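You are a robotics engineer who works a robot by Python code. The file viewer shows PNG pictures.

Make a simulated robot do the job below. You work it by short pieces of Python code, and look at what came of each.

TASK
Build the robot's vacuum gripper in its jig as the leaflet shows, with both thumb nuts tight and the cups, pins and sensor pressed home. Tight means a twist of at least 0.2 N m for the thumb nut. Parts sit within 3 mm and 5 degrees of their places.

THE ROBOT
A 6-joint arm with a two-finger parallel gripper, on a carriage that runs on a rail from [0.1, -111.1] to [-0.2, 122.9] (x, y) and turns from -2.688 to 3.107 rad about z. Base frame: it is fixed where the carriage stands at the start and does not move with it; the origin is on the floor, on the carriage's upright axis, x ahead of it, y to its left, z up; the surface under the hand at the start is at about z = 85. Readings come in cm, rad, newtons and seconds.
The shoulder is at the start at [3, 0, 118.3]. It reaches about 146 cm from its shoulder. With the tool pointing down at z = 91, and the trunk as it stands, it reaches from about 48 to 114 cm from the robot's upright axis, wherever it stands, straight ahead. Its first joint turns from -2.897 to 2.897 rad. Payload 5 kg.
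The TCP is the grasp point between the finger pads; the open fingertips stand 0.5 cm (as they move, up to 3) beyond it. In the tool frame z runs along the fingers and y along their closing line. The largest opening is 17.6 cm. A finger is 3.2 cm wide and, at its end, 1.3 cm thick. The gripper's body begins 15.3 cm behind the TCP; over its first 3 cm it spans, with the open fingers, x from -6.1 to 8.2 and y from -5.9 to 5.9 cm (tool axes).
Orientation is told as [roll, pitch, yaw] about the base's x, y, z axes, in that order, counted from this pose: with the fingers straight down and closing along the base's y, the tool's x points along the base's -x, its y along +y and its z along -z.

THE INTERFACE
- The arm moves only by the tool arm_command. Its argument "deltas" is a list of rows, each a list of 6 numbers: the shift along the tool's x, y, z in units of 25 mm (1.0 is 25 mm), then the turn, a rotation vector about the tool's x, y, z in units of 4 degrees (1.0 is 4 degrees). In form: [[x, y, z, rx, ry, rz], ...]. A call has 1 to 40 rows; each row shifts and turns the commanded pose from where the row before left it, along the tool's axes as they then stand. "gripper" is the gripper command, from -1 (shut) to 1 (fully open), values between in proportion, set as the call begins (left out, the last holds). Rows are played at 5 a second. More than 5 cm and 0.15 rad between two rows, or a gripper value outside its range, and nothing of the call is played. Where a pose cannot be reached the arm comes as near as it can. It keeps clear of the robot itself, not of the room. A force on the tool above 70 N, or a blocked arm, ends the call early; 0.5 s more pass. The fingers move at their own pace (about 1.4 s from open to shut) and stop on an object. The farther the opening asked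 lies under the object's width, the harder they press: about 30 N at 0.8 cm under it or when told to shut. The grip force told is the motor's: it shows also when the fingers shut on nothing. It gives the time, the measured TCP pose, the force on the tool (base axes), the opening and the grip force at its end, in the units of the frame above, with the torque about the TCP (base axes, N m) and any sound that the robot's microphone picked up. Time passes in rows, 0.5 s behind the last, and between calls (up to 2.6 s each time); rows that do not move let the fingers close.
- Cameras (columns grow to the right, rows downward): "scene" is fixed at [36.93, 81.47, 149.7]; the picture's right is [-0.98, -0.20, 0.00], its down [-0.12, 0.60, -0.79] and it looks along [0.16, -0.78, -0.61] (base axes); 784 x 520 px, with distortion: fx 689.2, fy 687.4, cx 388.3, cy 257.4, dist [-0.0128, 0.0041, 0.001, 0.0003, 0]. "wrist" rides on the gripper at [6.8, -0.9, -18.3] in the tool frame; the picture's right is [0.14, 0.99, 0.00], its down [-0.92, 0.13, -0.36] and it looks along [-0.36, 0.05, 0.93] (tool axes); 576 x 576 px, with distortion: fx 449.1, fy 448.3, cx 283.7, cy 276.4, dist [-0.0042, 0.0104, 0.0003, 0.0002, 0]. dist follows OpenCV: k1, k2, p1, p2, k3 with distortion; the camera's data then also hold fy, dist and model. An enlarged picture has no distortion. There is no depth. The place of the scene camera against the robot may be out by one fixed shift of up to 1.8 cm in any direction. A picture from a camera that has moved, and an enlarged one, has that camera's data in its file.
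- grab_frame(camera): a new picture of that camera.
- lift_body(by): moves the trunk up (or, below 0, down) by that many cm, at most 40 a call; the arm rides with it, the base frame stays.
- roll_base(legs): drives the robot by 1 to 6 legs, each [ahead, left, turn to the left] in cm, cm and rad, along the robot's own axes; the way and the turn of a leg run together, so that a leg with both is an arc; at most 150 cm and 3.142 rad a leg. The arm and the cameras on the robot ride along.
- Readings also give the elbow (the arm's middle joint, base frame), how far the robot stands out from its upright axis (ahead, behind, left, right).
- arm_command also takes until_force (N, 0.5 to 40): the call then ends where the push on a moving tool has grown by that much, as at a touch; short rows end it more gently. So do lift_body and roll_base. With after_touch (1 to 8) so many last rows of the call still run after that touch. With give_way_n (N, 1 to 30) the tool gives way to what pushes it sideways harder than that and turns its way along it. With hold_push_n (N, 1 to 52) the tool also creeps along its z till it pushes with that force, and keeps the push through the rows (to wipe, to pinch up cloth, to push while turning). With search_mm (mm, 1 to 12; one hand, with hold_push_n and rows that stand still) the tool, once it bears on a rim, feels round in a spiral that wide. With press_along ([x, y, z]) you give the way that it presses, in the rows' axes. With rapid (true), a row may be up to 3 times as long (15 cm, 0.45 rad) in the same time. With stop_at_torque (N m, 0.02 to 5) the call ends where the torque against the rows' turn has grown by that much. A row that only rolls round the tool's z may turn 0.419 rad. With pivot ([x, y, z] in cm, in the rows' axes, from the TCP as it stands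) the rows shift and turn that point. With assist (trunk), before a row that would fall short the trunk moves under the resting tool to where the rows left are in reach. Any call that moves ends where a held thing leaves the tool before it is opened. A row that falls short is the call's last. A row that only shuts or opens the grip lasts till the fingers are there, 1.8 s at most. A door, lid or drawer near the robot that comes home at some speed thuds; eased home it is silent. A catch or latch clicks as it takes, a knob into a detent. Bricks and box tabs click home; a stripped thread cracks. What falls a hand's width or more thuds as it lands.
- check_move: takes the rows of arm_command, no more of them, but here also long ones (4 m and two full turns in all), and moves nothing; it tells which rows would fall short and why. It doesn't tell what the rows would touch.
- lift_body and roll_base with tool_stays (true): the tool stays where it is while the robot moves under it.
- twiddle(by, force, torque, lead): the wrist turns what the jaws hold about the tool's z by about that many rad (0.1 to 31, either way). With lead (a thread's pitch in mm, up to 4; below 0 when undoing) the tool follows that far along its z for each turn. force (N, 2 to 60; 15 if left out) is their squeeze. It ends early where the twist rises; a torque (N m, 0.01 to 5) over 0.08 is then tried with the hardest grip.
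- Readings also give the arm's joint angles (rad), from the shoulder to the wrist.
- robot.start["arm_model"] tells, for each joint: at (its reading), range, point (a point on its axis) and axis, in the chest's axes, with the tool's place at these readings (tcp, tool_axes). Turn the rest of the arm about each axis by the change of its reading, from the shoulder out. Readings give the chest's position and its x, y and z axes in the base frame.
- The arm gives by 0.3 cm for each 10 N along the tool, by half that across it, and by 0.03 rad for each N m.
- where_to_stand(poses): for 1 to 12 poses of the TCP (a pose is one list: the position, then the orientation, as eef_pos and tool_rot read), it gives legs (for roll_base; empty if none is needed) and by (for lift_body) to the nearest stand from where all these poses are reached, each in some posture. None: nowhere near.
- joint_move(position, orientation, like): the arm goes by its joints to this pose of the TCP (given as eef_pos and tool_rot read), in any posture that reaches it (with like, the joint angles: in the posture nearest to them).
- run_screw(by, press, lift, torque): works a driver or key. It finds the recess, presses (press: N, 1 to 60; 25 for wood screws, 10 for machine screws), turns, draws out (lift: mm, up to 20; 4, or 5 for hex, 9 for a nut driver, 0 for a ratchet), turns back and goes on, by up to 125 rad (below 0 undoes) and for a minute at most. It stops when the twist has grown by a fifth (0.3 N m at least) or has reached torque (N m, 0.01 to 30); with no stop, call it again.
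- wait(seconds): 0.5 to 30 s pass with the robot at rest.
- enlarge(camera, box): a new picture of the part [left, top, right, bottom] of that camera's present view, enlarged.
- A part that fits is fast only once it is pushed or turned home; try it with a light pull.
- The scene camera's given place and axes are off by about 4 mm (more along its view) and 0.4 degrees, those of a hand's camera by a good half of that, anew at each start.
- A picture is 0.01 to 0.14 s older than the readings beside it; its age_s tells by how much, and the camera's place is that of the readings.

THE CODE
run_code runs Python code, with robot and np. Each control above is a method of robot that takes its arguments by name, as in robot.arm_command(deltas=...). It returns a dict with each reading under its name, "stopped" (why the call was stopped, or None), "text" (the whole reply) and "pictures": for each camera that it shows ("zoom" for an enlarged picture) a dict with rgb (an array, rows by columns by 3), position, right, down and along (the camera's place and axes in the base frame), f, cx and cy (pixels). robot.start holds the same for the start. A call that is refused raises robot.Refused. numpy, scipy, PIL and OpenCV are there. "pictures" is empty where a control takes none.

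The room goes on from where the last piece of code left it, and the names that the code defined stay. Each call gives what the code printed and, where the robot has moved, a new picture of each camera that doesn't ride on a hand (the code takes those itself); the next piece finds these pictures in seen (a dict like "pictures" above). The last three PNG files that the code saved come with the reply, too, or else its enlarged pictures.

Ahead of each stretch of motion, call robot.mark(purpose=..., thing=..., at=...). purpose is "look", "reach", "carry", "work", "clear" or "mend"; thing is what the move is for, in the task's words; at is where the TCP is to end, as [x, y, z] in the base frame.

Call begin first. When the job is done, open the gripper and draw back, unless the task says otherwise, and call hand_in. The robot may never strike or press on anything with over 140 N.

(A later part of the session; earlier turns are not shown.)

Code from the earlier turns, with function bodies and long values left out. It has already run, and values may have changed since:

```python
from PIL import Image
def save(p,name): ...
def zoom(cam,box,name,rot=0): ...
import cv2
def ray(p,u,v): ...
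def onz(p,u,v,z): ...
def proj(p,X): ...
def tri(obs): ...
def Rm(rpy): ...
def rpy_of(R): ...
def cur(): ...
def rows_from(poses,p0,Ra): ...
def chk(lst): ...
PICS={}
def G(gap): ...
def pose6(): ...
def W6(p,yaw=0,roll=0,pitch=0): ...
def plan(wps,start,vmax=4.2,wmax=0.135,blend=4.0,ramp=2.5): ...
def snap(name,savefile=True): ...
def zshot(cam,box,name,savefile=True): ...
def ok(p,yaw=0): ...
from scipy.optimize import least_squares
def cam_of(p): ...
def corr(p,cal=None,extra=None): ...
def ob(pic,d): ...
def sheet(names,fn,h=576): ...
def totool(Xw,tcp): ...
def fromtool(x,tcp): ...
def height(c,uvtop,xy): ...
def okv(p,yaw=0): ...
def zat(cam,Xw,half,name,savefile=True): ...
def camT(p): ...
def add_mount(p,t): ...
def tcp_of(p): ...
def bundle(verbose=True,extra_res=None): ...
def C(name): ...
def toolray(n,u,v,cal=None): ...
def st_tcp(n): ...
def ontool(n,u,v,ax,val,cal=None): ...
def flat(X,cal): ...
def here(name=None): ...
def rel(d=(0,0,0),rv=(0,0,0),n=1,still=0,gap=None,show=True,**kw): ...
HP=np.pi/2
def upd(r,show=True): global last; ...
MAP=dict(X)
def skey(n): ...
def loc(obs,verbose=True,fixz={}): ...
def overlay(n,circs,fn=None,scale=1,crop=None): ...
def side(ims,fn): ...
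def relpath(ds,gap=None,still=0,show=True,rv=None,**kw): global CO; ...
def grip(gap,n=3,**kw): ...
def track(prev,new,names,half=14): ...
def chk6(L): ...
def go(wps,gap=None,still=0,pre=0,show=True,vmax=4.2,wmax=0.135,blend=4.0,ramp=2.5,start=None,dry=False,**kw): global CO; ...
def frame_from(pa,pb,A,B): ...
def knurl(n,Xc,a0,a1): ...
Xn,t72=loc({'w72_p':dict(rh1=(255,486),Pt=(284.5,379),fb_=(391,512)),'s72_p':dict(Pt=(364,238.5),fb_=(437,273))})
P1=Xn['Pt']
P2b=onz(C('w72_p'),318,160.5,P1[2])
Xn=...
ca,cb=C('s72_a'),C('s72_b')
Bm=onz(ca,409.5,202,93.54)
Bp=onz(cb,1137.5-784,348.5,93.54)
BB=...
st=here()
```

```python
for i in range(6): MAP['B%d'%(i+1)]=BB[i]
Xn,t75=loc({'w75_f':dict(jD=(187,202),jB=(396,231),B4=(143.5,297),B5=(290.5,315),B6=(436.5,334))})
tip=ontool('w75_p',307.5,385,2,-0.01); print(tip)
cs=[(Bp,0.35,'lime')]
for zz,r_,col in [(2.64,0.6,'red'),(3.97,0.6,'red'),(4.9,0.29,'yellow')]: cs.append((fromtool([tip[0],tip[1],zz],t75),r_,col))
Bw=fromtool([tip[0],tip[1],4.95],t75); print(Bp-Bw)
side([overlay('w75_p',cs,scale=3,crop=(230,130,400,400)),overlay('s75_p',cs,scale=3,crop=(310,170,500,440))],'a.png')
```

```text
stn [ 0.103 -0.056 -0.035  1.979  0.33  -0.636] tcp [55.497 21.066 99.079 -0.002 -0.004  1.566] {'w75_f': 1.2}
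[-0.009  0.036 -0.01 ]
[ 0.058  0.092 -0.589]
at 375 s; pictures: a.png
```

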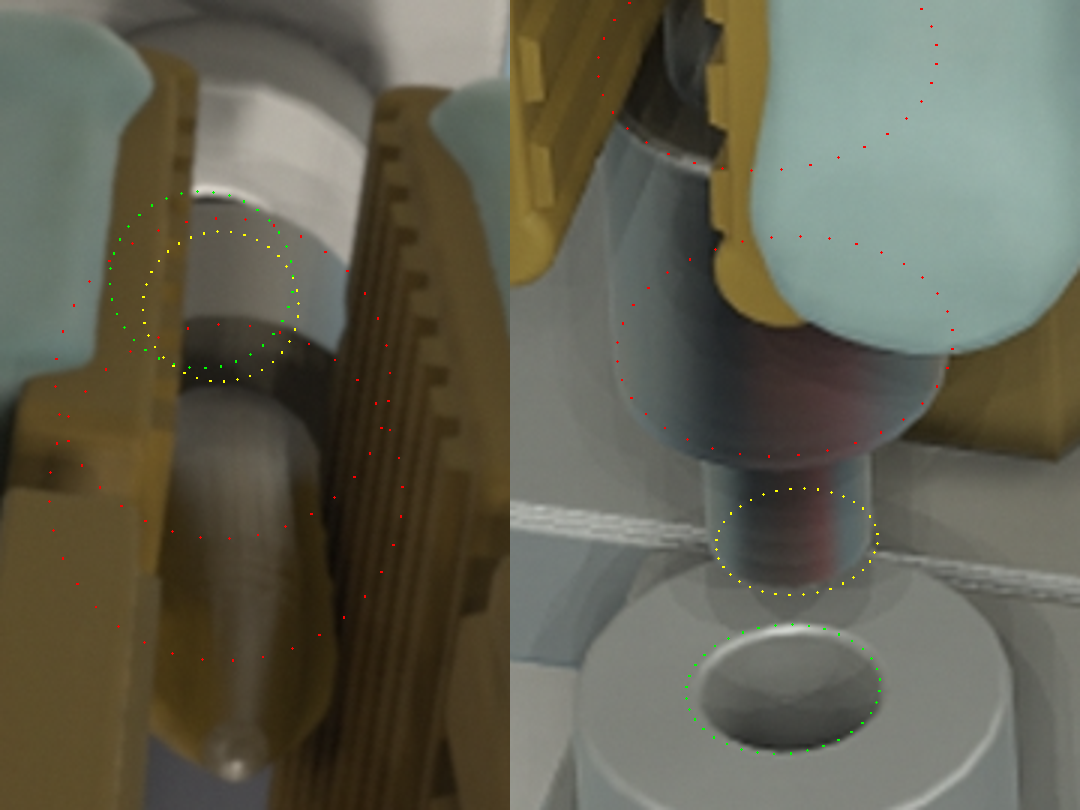

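```python
relpath([(0.01,0.08,-0.15)]+[(0,0,-0.18)]*12,until_force=14)
t=here('w76'); print(t,t[2]-t75[2])
zat('wrist',Bp+[0,-3.5,0],140,'w76_f',False)
zat('wrist',Bp+[0,0,2],60,'w76_p',False); zat('scene',Bp+[0,0,1],35,'s76_p',False); sheet(['w76_p','s76_p'],'a.png')
```

```text
t 378.5 pos [55.61, 21.47, 97.31] rot [-0.004, -0.007, 1.574] F [-1.0, 5.3, 9.5] T [0.16, 0.03, -0.02] gap 0.68 gf 29.1
[55.567 21.439 97.269 -0.005 -0.006  1.573] -1.8100056110408502
at 379 s; pictures: scene, a.png
```

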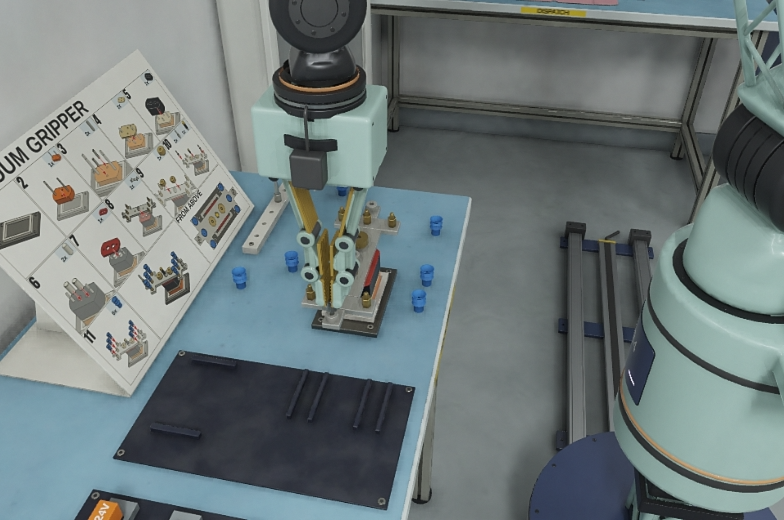

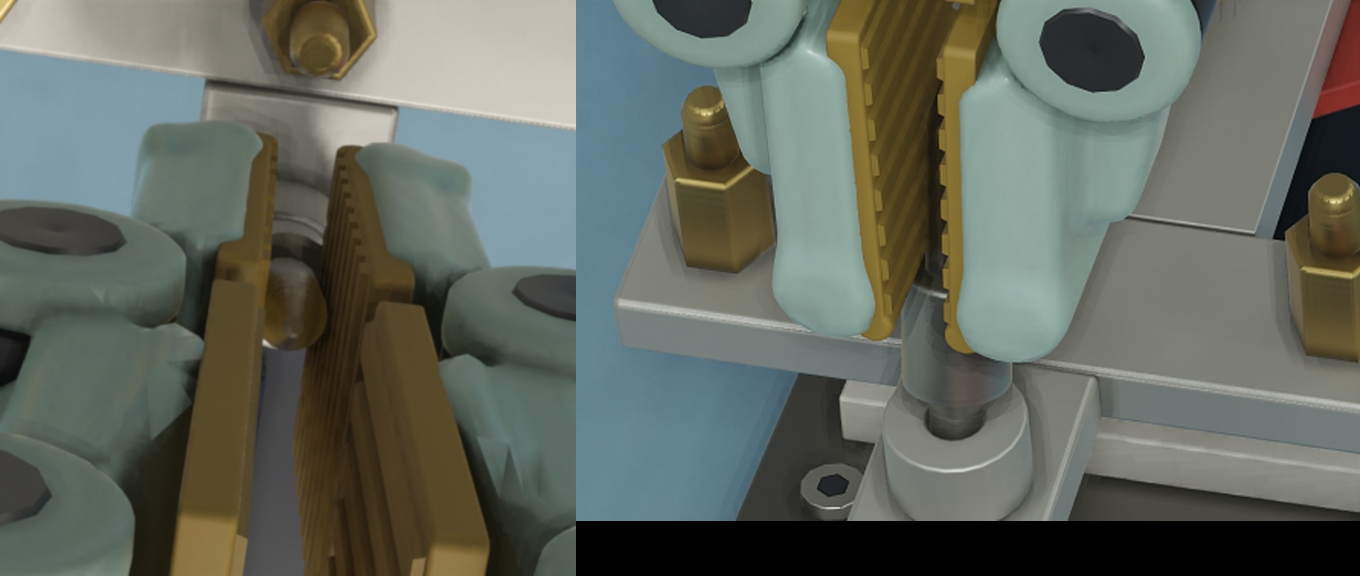

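```python
zat('scene',[55.5,10.5,91.5],100,'s76_all')
zat('scene',[55.5,1.5,93.5],50,'s76_a')
save(PICS['w76_f'],'a.png')
```

```text
at 379 s; pictures: s76_all.png, s76_a.png, a.png
```

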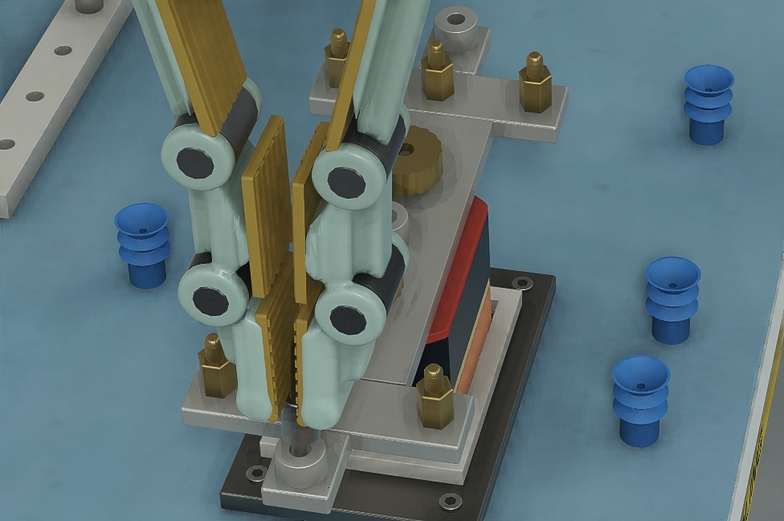

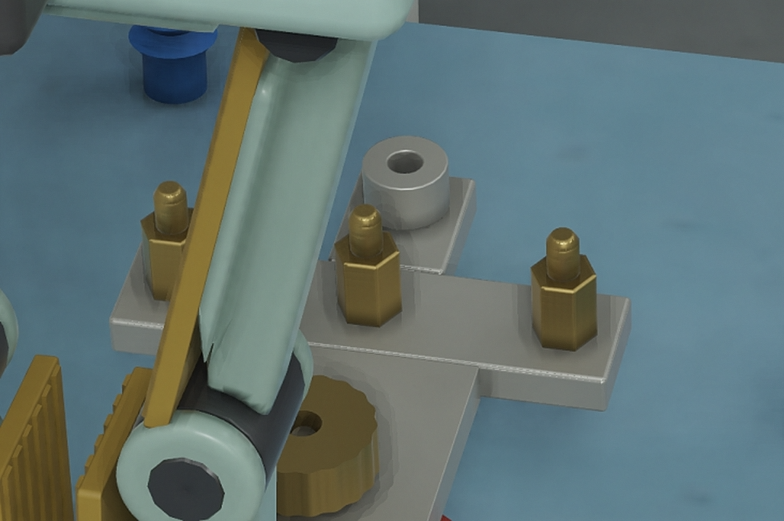

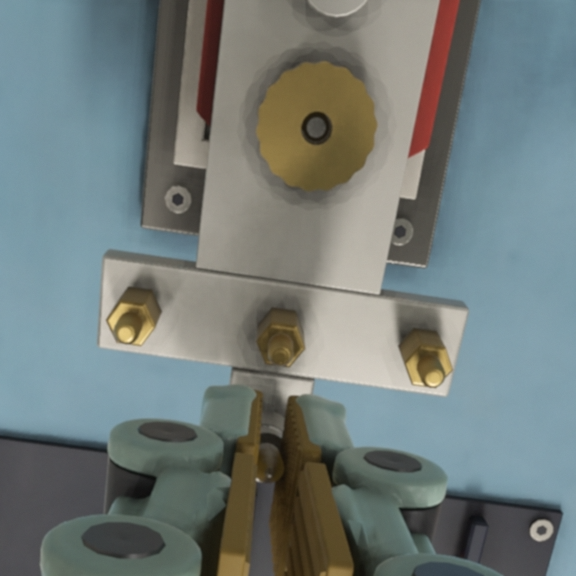

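```python
robot.mark(purpose='mend',thing='stack tipped in its jig',at=[55.53,21.2,98.0])
for i in range(3):
    relpath([(0,0,0.1)]*3,still=1)
t=here('w77'); print(t)
zat('scene',[55.5,10.5,91.5],100,'s77_all')
zat('scene',[55.5,1.5,93.5],50,'s77_a')
zat('wrist',Bp+[0,-3.5,0],140,'w77_f',False)
zat('wrist',Bp+[0,0,2],60,'w77_p',False); zat('scene',Bp+[0,0,1],35,'s77_p',False); sheet(['w77_p','s77_p'],'a.png')
```

```text
t 379.4 pos [55.51, 21.29, 97.26] rot [-0.004, 0.0, 1.574] F [-1.0, 0.7, 5.9] T [-0.01, 0.06, 0.03] gap 0.68 gf 28.5
t 380.4 pos [55.33, 21.28, 97.56] rot [-0.006, 0.002, 1.574] F [-0.4, -1.5, 3.6] T [-0.06, -0.02, 0.02] gap 0.68 gf 28.8
t 381.6 pos [55.41, 21.33, 97.6] rot [-0.006, 0.003, 1.574] F [0.8, -1.9, 3.5] T [-0.12, 0.04, 0.02] gap 0.68 gf 29.1
[55.482 21.23  97.656 -0.006  0.004  1.574]
at 382 s; pictures: scene, s77_all.png, s77_a.png, a.png
```

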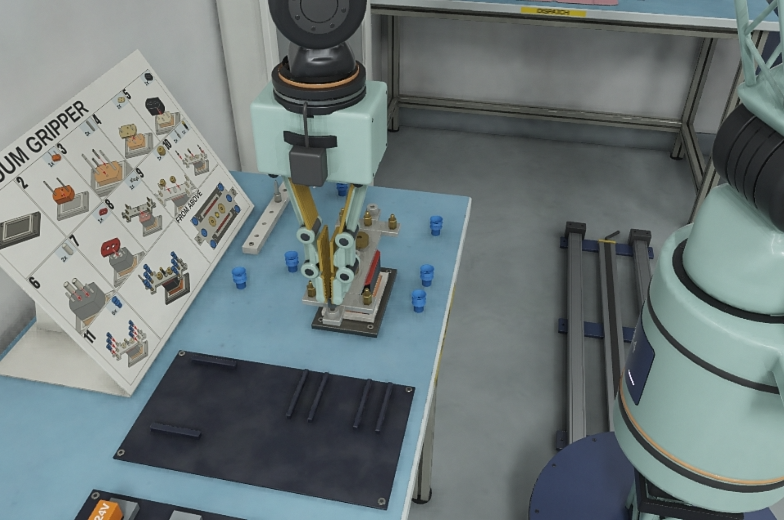

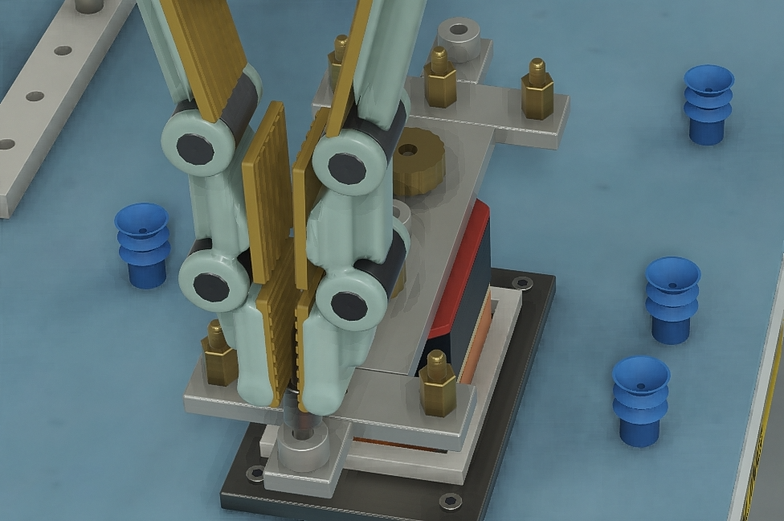

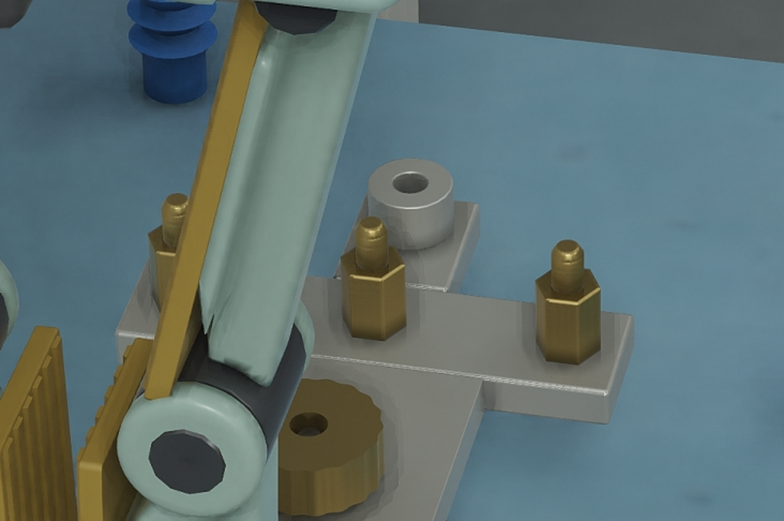

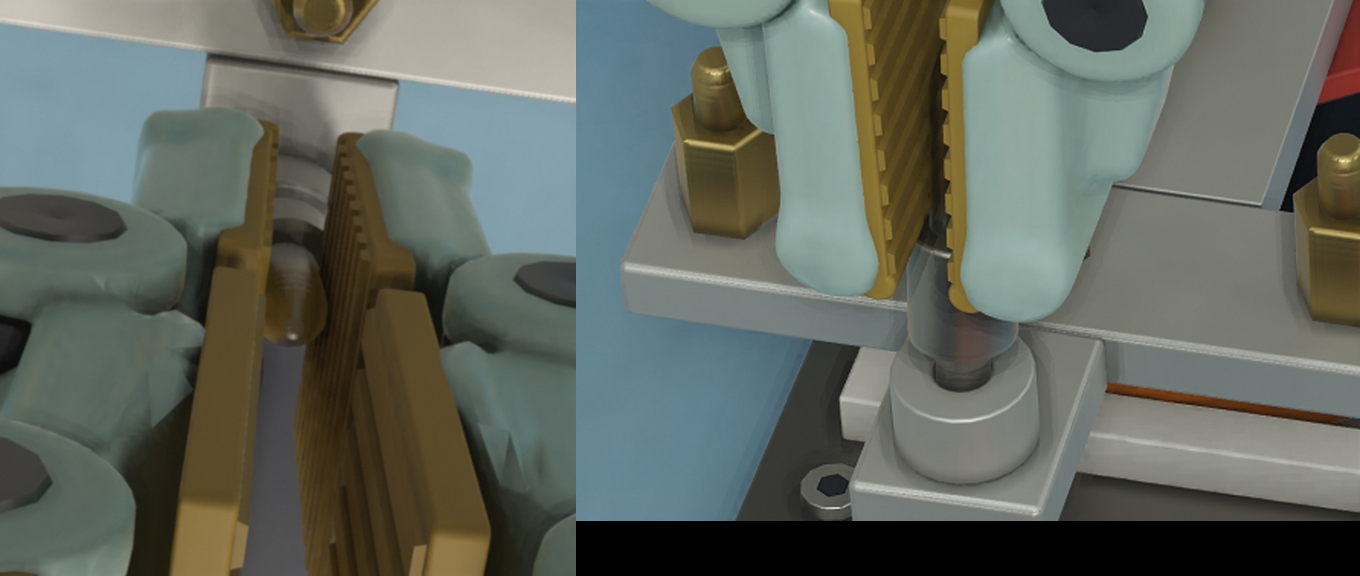

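```python
relpath([(0,0,0.1)]*12,still=1)
t=here('w78'); print(t)
zat('scene',[55.5,10.5,91.5],100,'s78_all')
zat('scene',[55.5,1.5,93.5],50,'s78_a')
zat('wrist',Bp+[0,-3.5,0],140,'w78_f',False)
zat('wrist',Bp+[0,0,2.5],60,'w78_p',False); zat('scene',Bp+[0,0,1.5],35,'s78_p',False); sheet(['w78_p','s78_p'],'a.png')
```

```text
t 384.7 pos [55.41, 21.3, 98.88] rot [-0.003, 0.001, 1.575] F [0.1, 0.3, -0.8] T [0.0, 0.01, -0.02] gap 0.68 gf 28.5
[55.403 21.179 98.826 -0.004  0.001  1.574]
at 385 s; pictures: scene, s78_all.png, s78_a.png, a.png
```

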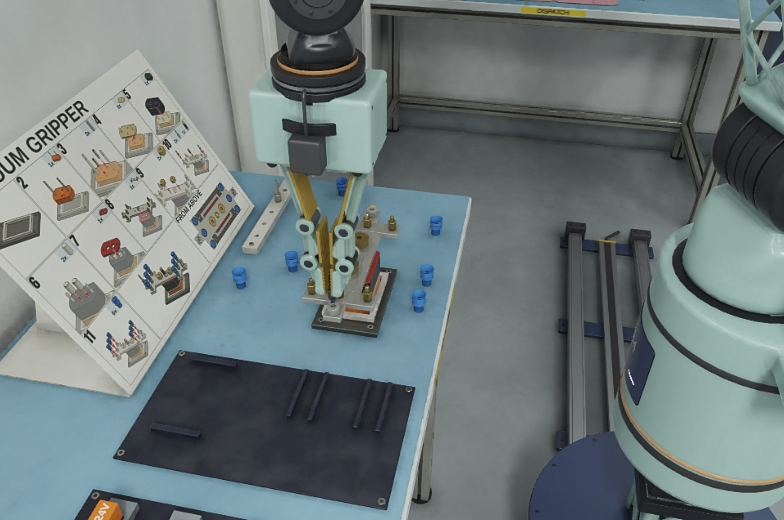

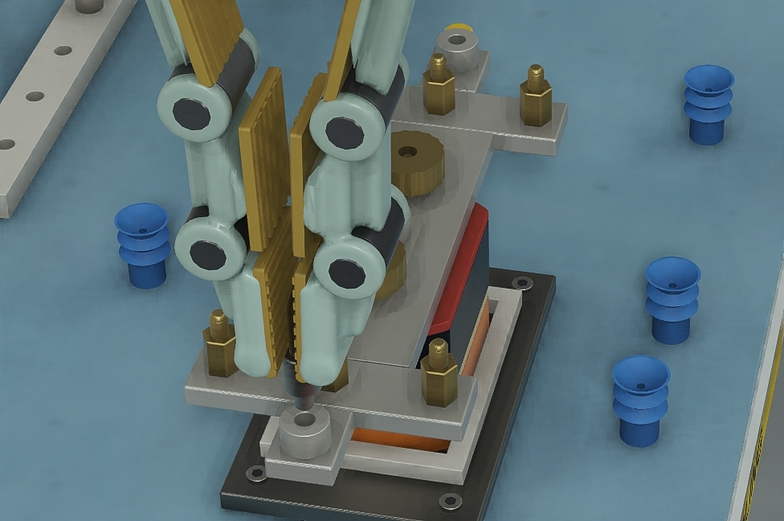

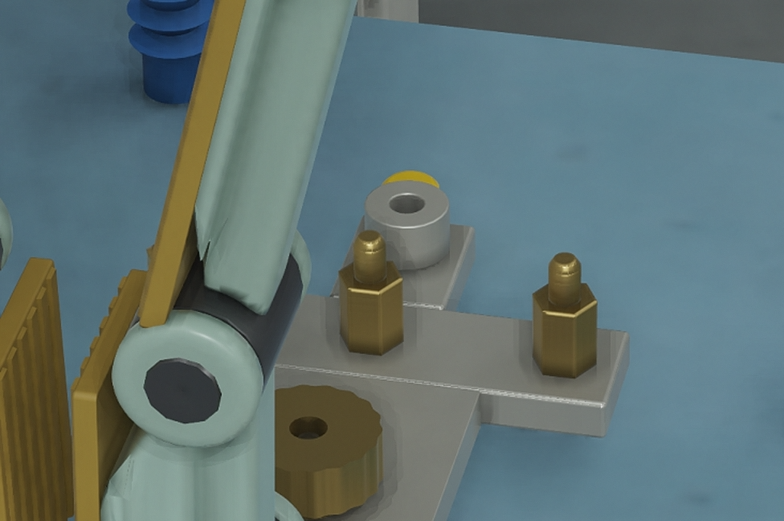

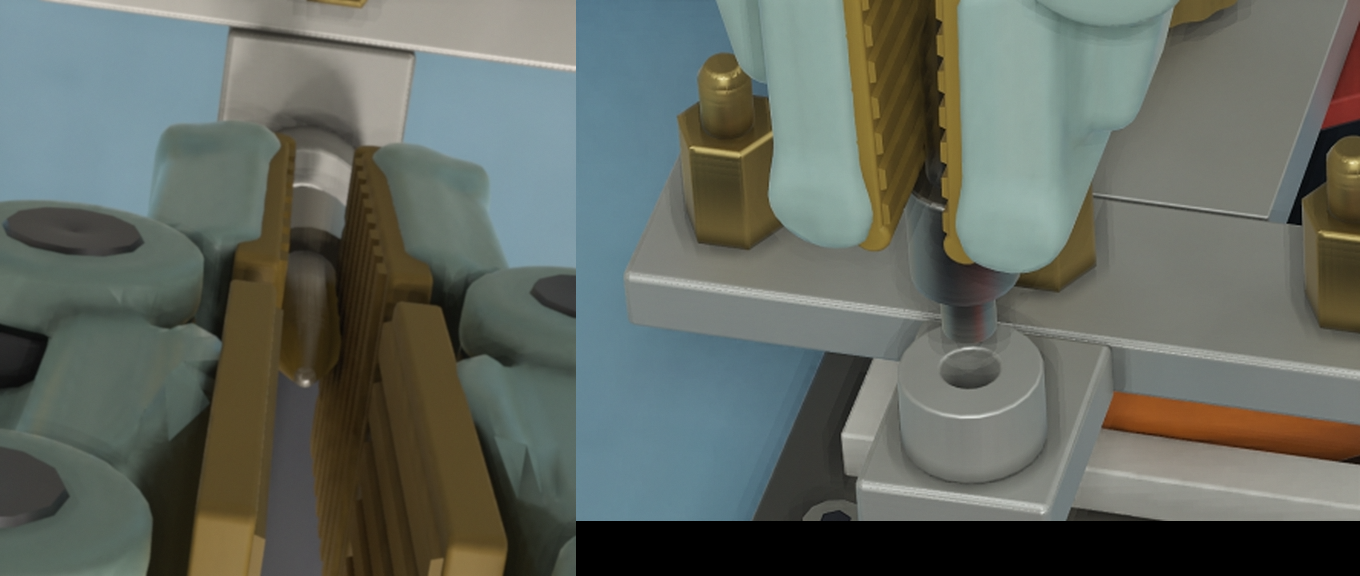

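```python
zat('scene',Bp+[0,0,0.8],16,'s78_z',False); zat('wrist',Bp+[0,0,1.5],48,'w78_z',False)
print(PICS['s78_z']['f'],PICS['w78_z']['f'])
PREF=('w75_f',dict(jD=(187,202),jB=(396,231)))
o=track(PREF[0],'w78_f',PREF[1]); print(o)
save(PICS['s78_z'],'a.png'); Image.fromarray(PICS['w78_z']['rgb']).crop((200,130,420,480)).resize((660,1050),Image.BICUBIC).save('b.png'); save(PICS['w78_f'],'c.png')
```

```text
10793.4 2687.4
{'jD': (np.float64(190.28104615211487), np.float64(196.78057998418808)), 'jB': (np.float64(399.1342778503895), np.float64(227.7293513417244))}
at 385 s; pictures: a.png, b.png, c.png
```

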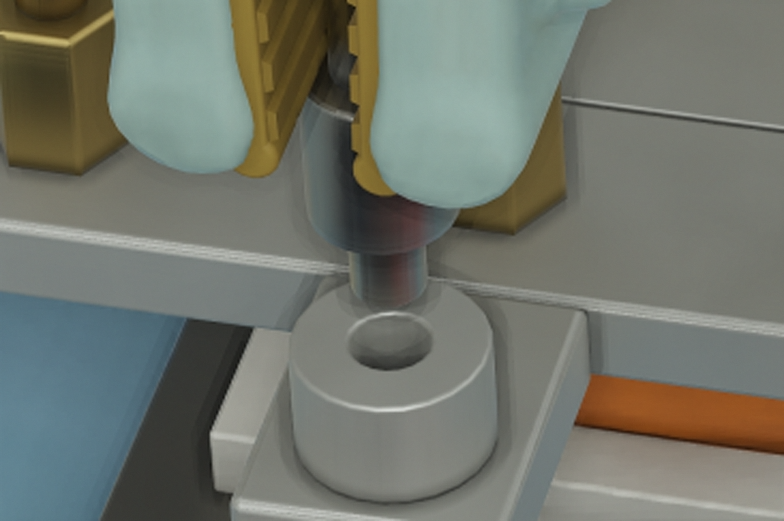

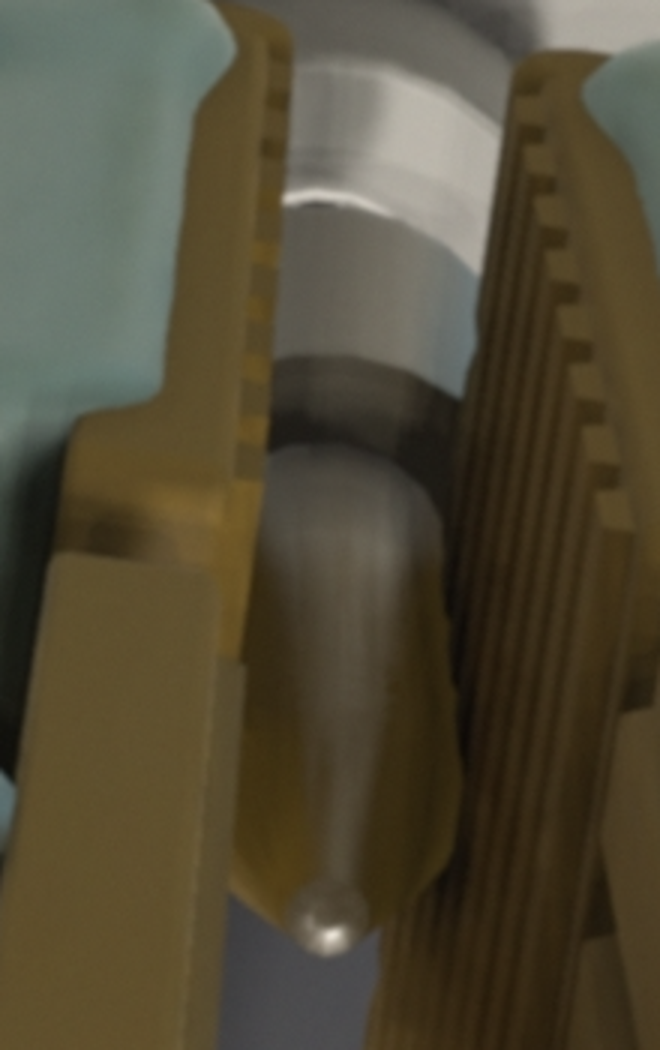

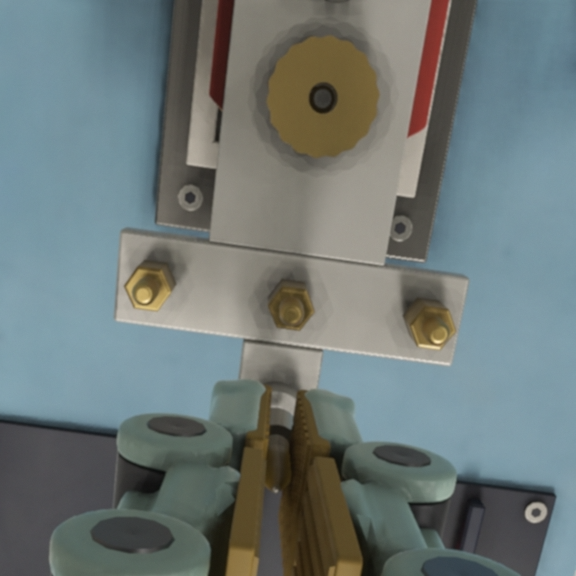

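```python
def fitc(pts,x0,r=None,z=None):
    def res(x):
        out=[]
        for n,L in pts.items():
            c=C(n)
            for uv in L: out.append(np.linalg.norm(onz(c,*uv,x[2])[:2]-x[:2])-x[3])
        if r is not None: out.append((x[3]-r)*5)
        if z is not None: out.append((x[2]-z)*5)
        return np.array(out)
    s=least_squares(res,np.array(x0,float)); return s.x,float(np.abs(s.fun).max())
_,t78=loc({'w78_f':dict(o,**{'B4_':(143.5,293.5),'B6_':(439,333.5)})},fixz={'B4_':94.79,'B6_':94.79})
cv=lambda L:[(u/3+200,v/3+130) for u,v in L]
print('hole',fitc({'s78_z':[(348,341),(433,342),(390,370),(391,313)]},[55.5,21.2,93.54,0.32],z=93.54))
print('boss',fitc({'s78_z':[(291,345),(494,350),(385,409),(330,396),(450,397)],'w78_z':cv([(340,62),(420,80),(495,122)])},[55.5,21.2,93.54,0.8]))
print('collar bottom',fitc({'s78_z':[(307,205),(335,243),(380,254),(440,235)],'w78_z':cv([(330,206),(420,228),(470,270)])},[55.5,21.2,94.9,0.6],r=0.6))
print('collar top',fitc({'s78_z':[(305,100),(335,118),(352,122)],'w78_z':cv([(330,355),(400,366),(455,395)])},[55.5,21.2,96.2,0.6],r=0.59))
print('tip',fromtool(ontool('w78_z',309,438.3,2,-0.05),t78), t78)
print('shank',fitc({'s78_z':[(350,282),(427,284),(388,309)]},[55.5,21.2,93.95,0.29],z=93.97))
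```

```text
stn [ 0.098  0.092  0.045  1.71  -1.722  0.22 ] tcp [55.523 21.18  98.828 -0.006 -0.001  1.574] {'w78_f': 0.9}
   B4_ [59.104 18.254 94.79 ] tool [ 2.941 -3.549  4.055]
   B6_ [51.932 18.21  94.79 ] tool [2.964 3.623 4.014]
hole (array([55.563, 21.232, 93.54 ,  0.33 ]), 0.0006811480276476822)
boss (array([55.519, 21.264, 93.589,  0.795]), 0.011391373695207374)
collar bottom (array([55.556, 21.148, 94.904,  0.6  ]), 0.011512894493599046)
collar top (array([55.551, 21.184, 96.222,  0.591]), 0.015744837600474626)
tip [55.5   21.243 98.878] [55.523 21.18  98.828 -0.006 -0.001  1.574]
shank (array([55.608, 21.046, 93.97 ,  0.299]), 9.734379968762141e-12)
at 385 s; pictures: none, as the robot has not moved
```

```python
robot.mark(purpose='work',thing='locating pin',at=[55.55,21.2,97.5])
CO=np.array([-0.002,0.0,1.573])
relpath([(0.03,0.0,-0.1),(0,0,-0.15)],rv=(0.022,0.007,0),still=1)
t=here('w79'); print(t)
zat('wrist',Bp+[0,-3.5,0],140,'w79_f',False)
zat('scene',Bp+[0,0,0.8],16,'s79_z',False); zat('wrist',Bp+[0,0,1.5],48,'w79_z',False)
save(PICS['s79_z'],'a.png'); Image.fromarray(PICS['w79_z']['rgb']).crop((200,130,420,480)).resize((660,1050),Image.BICUBIC).save('b.png')
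```

```text
t 385.4 pos [55.59, 21.18, 98.54] rot [0.0, -0.022, 1.574] F [-0.9, 0.8, 0.8] T [-0.04, -0.01, -0.02] gap 0.68 gf 29.1
[55.506 21.232 98.625 -0.001 -0.02   1.573]
at 385 s; pictures: scene, a.png, b.png
```

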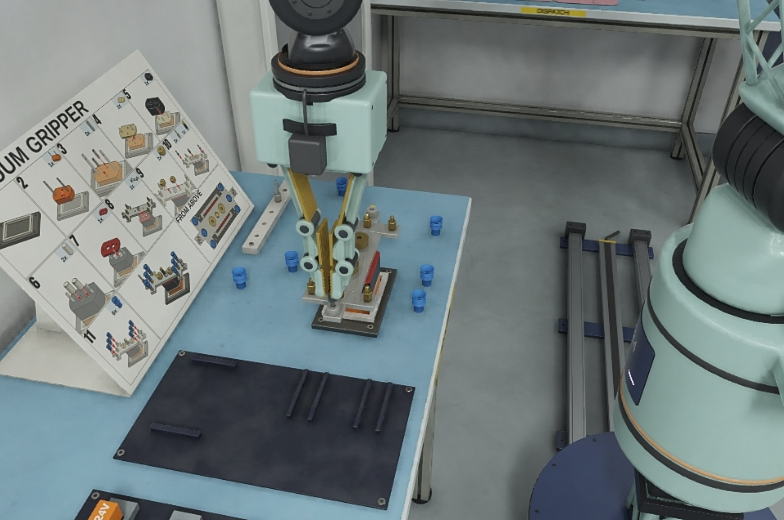

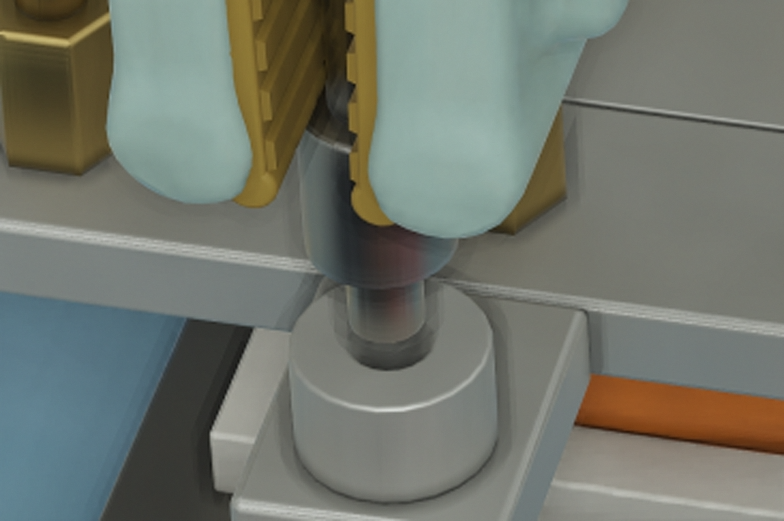

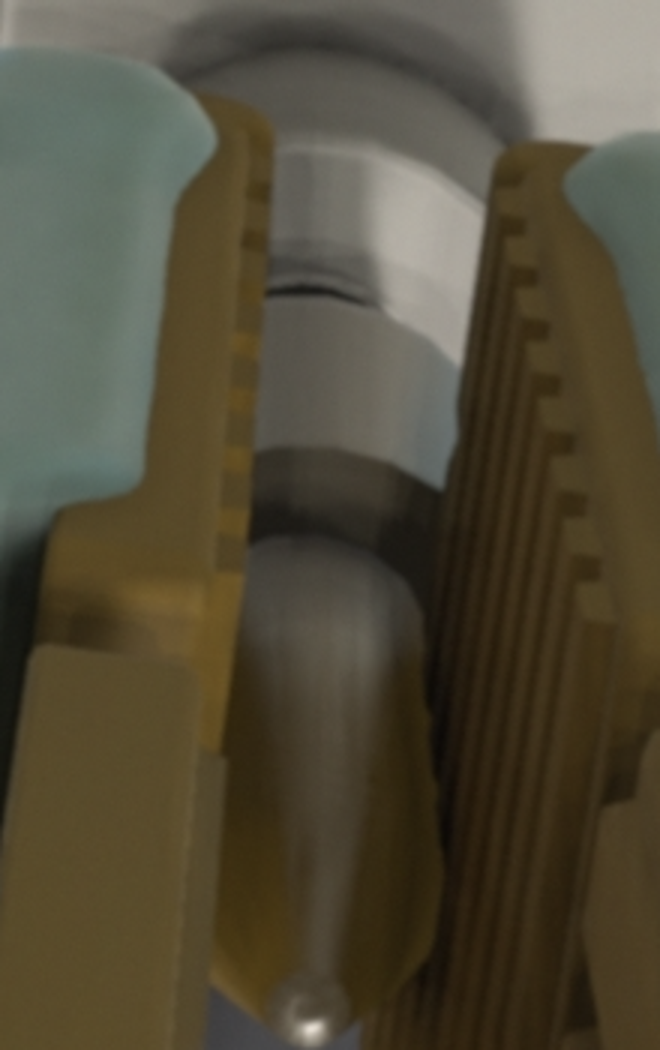

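```python
MAP['B4'],MAP['B6']=np.array([59.104,18.254,94.79]),np.array([51.932,18.21,94.79])
o=track('w78_f','w79_f',dict(jD=(190.3,196.8),jB=(399.1,227.7),B4=(143.5,293.5),B6=(439,333.5))); print(o.keys())
_,t79=loc({'w79_f':o})
b=fitc({'s79_z':[(291,345),(494,350),(385,409),(330,396),(450,397)],'w79_z':cv([(320,140),(400,155),(480,200)])},[55.5,21.2,93.54,0.8]); print('boss',b)
cb_=fitc({'s79_z':[(305,240),(333,277),(378,289),(438,270)],'w79_z':cv([(310,296),(400,318),(452,360)])},[55.5,21.2,94.9,0.6],r=0.6); print('collar bottom',cb_)
print('tip',fromtool(ontool('w79_z',*cv([(310,1016)])[0],2,-0.05),t79))
```

```text
dict_keys(['jD', 'jB', 'B4', 'B6'])
stn [ 0.084 -0.082 -0.125  0.321 -1.723  0.261] tcp [55.536 21.207 98.586 -0.003 -0.019  1.573] {'w79_f': 0.8}
boss (array([55.516, 21.273, 93.597,  0.794]), 0.010449609212536792)
collar bottom (array([55.555, 21.247, 94.637,  0.6  ]), 0.012066420876271966)
tip [55.506 21.266 98.637]
at 385 s; pictures: none, as the robot has not moved
```

```python
relpath([(-0.01,0,-0.08)]+[(0,0,-0.1)]*13,until_force=4)
t=here('w80'); print(t,t[2]-t79[2])
zat('scene',Bp+[0,0,0.8],16,'s80_z'); zat('wrist',Bp+[0,0,1.5],48,'w80_z')
```

```text
t 387.4 pos [55.44, 21.19, 98.25] rot [0.0, -0.02, 1.574] F [0.8, 0.7, 0.2] T [-0.04, -0.02, 0.01] gap 0.68 gf 29.0
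    ["stopped in row 7: the force on the tool changed by as much as was asked; the commanded pose now lies on the row's line, as far along as the tool got"]
[55.383 21.203 98.187  0.    -0.019  1.573] -0.39955620392414914
at 387 s; pictures: scene, s80_z.png, w80_z.png
```

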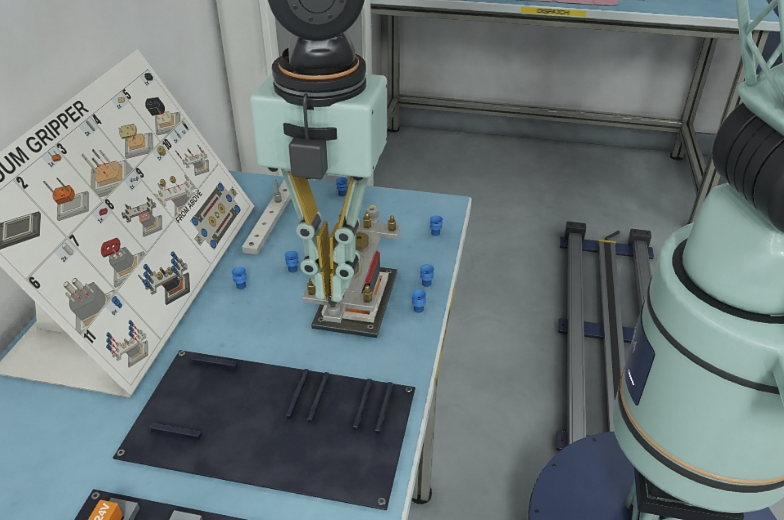

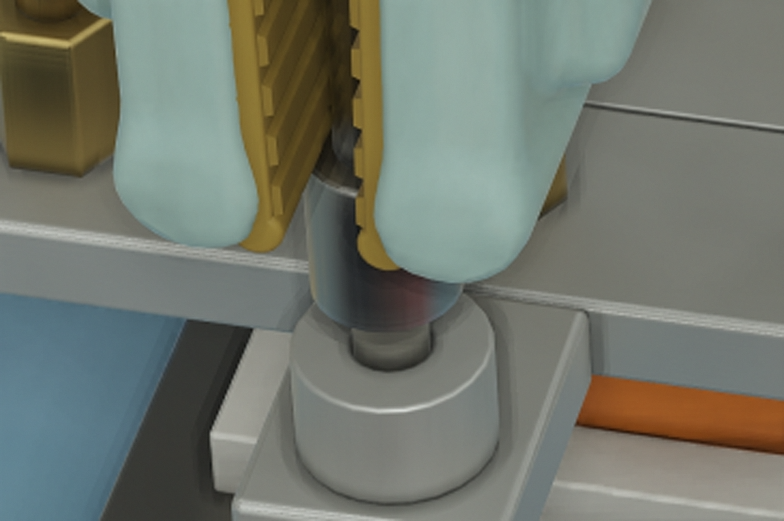

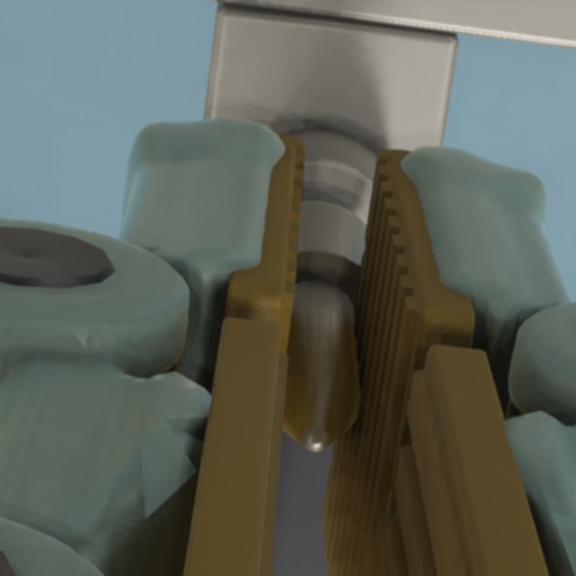

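```python
def look(tag,X0,half=16):
    zat('scene',X0,half,'s%s_z'%tag,False); zat('scene',[55.6,-0.4,93.5],16,'s%s_m'%tag,False)
    return ['s%s_z'%tag,'s%s_m'%tag]
def shift(a,b,box):
    A=cv2.cvtColor(PICS[a]['rgb'],cv2.COLOR_RGB2GRAY).astype(np.float32); B=cv2.cvtColor(PICS[b]['rgb'],cv2.COLOR_RGB2GRAY).astype(np.float32)
    l,t_,r_,b_=box; Rr=cv2.matchTemplate(B,A[t_:b_,l:r_],cv2.TM_CCOEFF_NORMED); j,i=np.unravel_index(Rr.argmax(),Rr.shape); return (int(i-l),int(j-t_),round(float(Rr.max()),2))
look('80b',Bp+[0,0,0.8])
relpath([(0.01,-0.04,-0.1),(0.01,-0.04,-0.12)],still=2)
n=look('81',Bp+[0,0,0.8]); print('far boss moved',shift('s80b_m','s81_m',(300,200,480,330)),'collar moved',shift('s80b_z','s81_z',(300,150,380,300)))
sheet(n,'a.png')
```

```text
t 388.2 pos [55.46, 21.16, 98.2] rot [0.0, -0.024, 1.573] F [-0.5, 2.2, 4.1] T [0.14, 0.06, 0.0] gap 0.68 gf 29.1
    ['mean force: [-0.46, 2.21, 4.72]']
far boss moved (0, 0, 0.99) collar moved (-1, 2, 0.99)
at 388 s; pictures: scene, a.png
```

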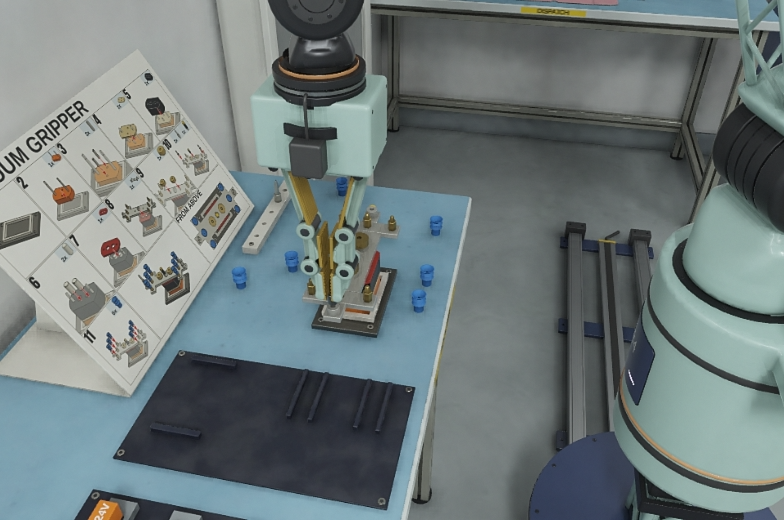

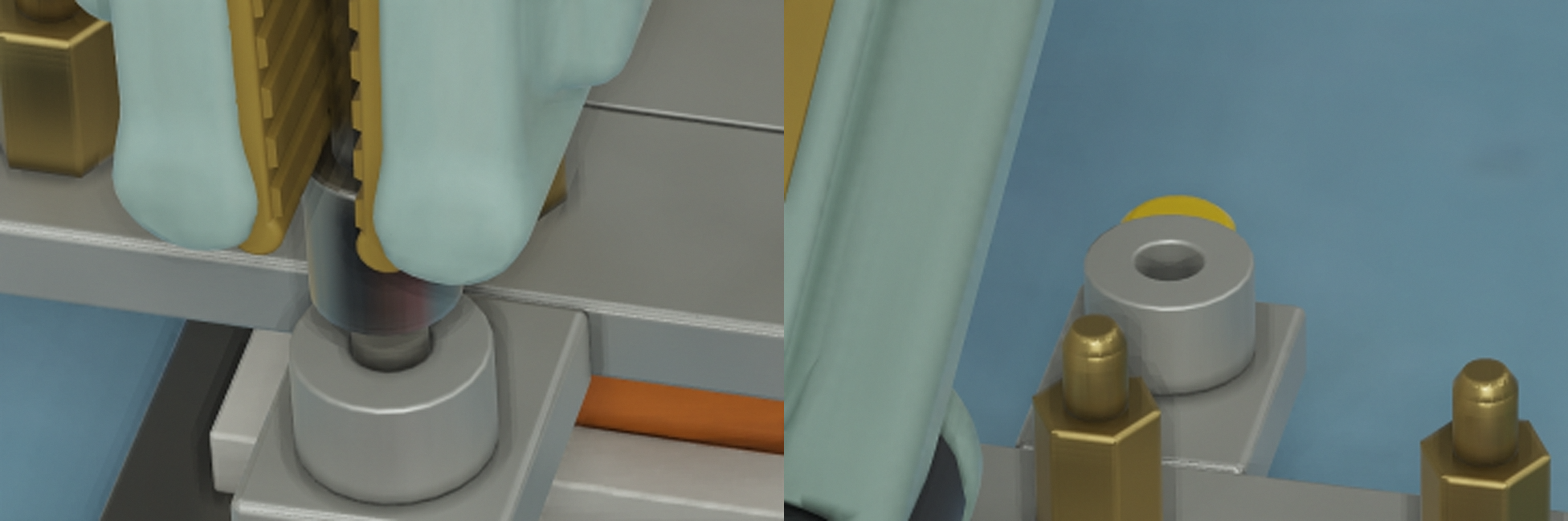

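```python
relpath([(0.0,-0.03,-0.09),(0.0,-0.03,-0.09)],still=2)
n=look('82',Bp+[0,0,0.8]); print('far boss moved',shift('s80b_m','s82_m',(300,200,480,330)),'collar moved',shift('s80b_z','s82_z',(300,150,380,300)),'boss',shift('s80b_z','s82_z',(280,400,510,510)))
sheet(n,'a.png')
```

```text
t 389.3 pos [55.52, 21.2, 97.92] rot [-0.002, -0.024, 1.573] F [0.8, 1.5, 6.9] T [0.03, -0.08, 0.0] gap 0.68 gf 29.2
    ['mean force: [-0.94, 1.91, 6.73]']
far boss moved (2, -6, 0.96) collar moved (0, 15, 0.98) boss (-4, 10, 0.98)
at 389 s; pictures: scene, a.png
```

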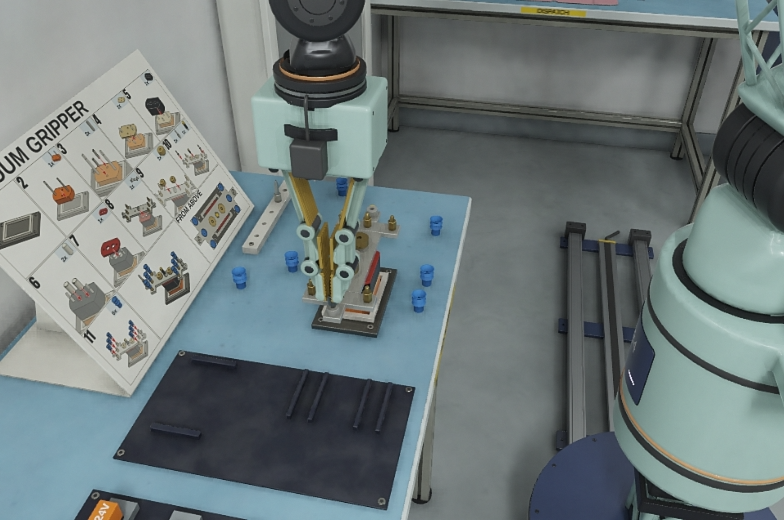

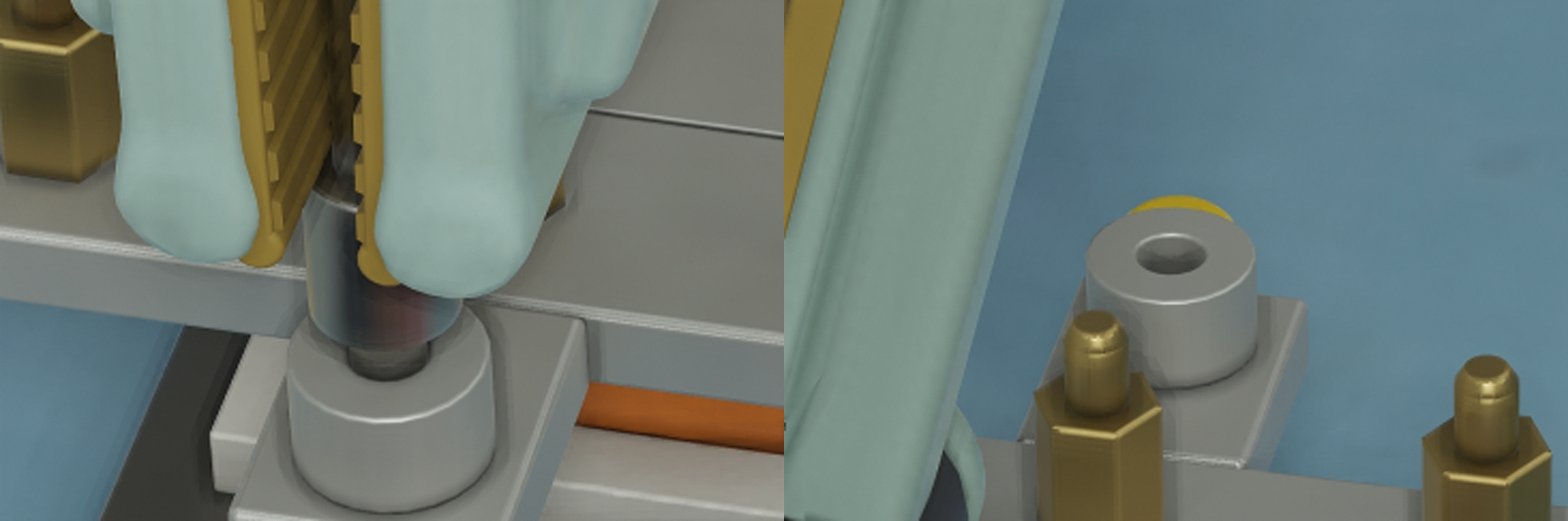

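```python
relpath([(0.0,-0.06,-0.07),(0.0,-0.06,-0.08)],still=2)
n=look('83',Bp+[0,0,0.8]); print('far boss moved',shift('s80b_m','s83_m',(300,200,480,330)),'collar moved',shift('s80b_z','s83_z',(300,150,380,300)),'boss',shift('s80b_z','s83_z',(280,400,510,490)))
sheet(n,'a.png')
```

```text
t 390.1 pos [55.41, 21.27, 97.82] rot [-0.002, -0.024, 1.573] F [1.1, 1.7, 6.6] T [0.09, 0.02, -0.02] gap 0.68 gf 28.8
    ['mean force: [0.47, 1.89, 7.37]']
far boss moved (0, -12, 0.92) collar moved (4, 19, 0.97) boss (-5, 18, 0.98)
at 390 s; pictures: scene, a.png
```

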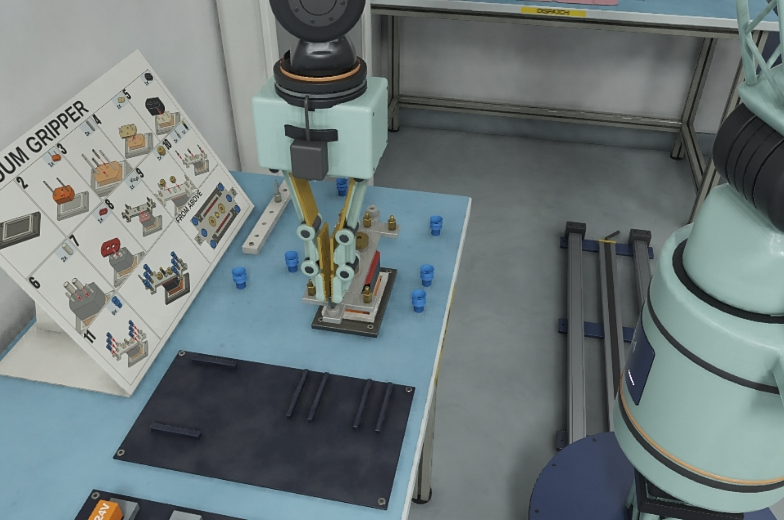

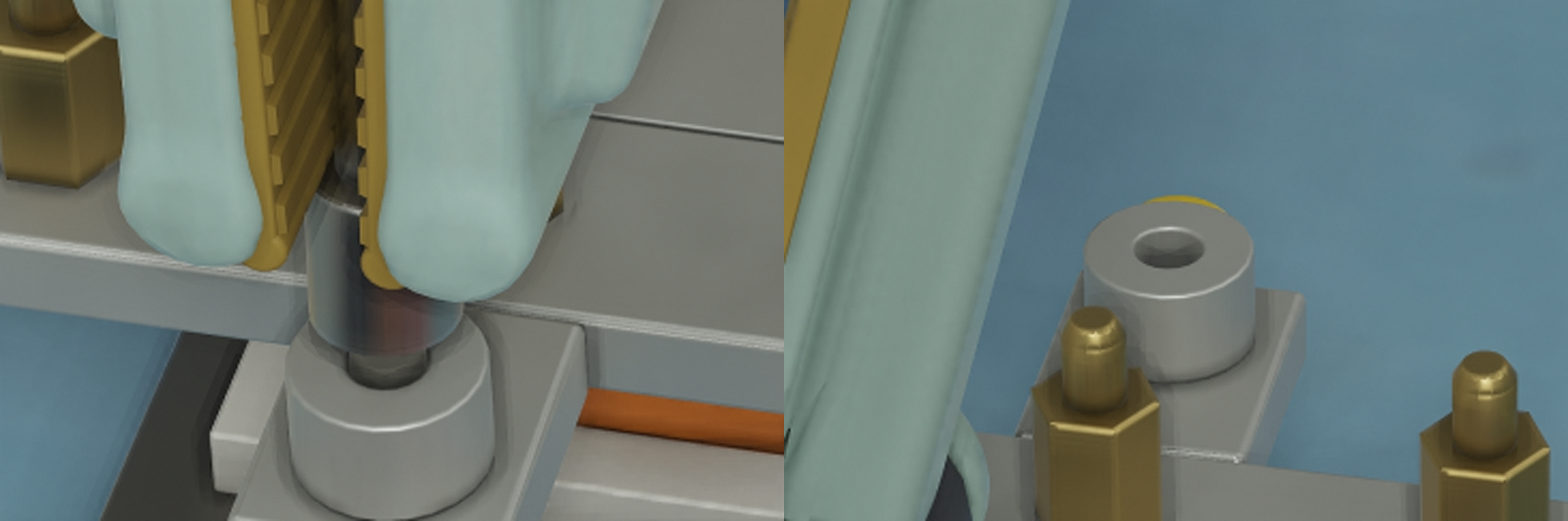

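```python
relpath([(0,0.06,0.13)]*4,still=2)
t=here('w84'); print(t)
n=look('84',Bp+[0,0,0.8]); print('far boss moved',shift('s80b_m','s84_m',(300,200,480,330)),'collar moved',shift('s80b_z','s84_z',(300,150,380,300)),'boss',shift('s80b_z','s84_z',(280,400,510,490)))
zat('wrist',Bp+[0,-3.5,0],140,'w84_f',False); zat('wrist',Bp+[0,0,1.5],48,'w84_z',False)
save(PICS['s84_z'],'a.png'); Image.fromarray(PICS['w84_z']['rgb']).crop((200,130,420,480)).resize((660,1050),Image.BICUBIC).save('b.png')
```

```text
t 391.4 pos [55.53, 21.3, 98.03] rot [0.002, -0.018, 1.574] F [-0.3, -2.1, -4.2] T [-0.11, 0.02, -0.01] gap 0.68 gf 29.3
    ['mean force: [-0.69, -1.99, -3.41]']
[55.494 21.31  98.08   0.001 -0.018  1.575]
far boss moved (0, 2, 0.99) collar moved (-2, 8, 0.98) boss (-2, -6, 0.99)
at 391 s; pictures: scene, a.png, b.png
```

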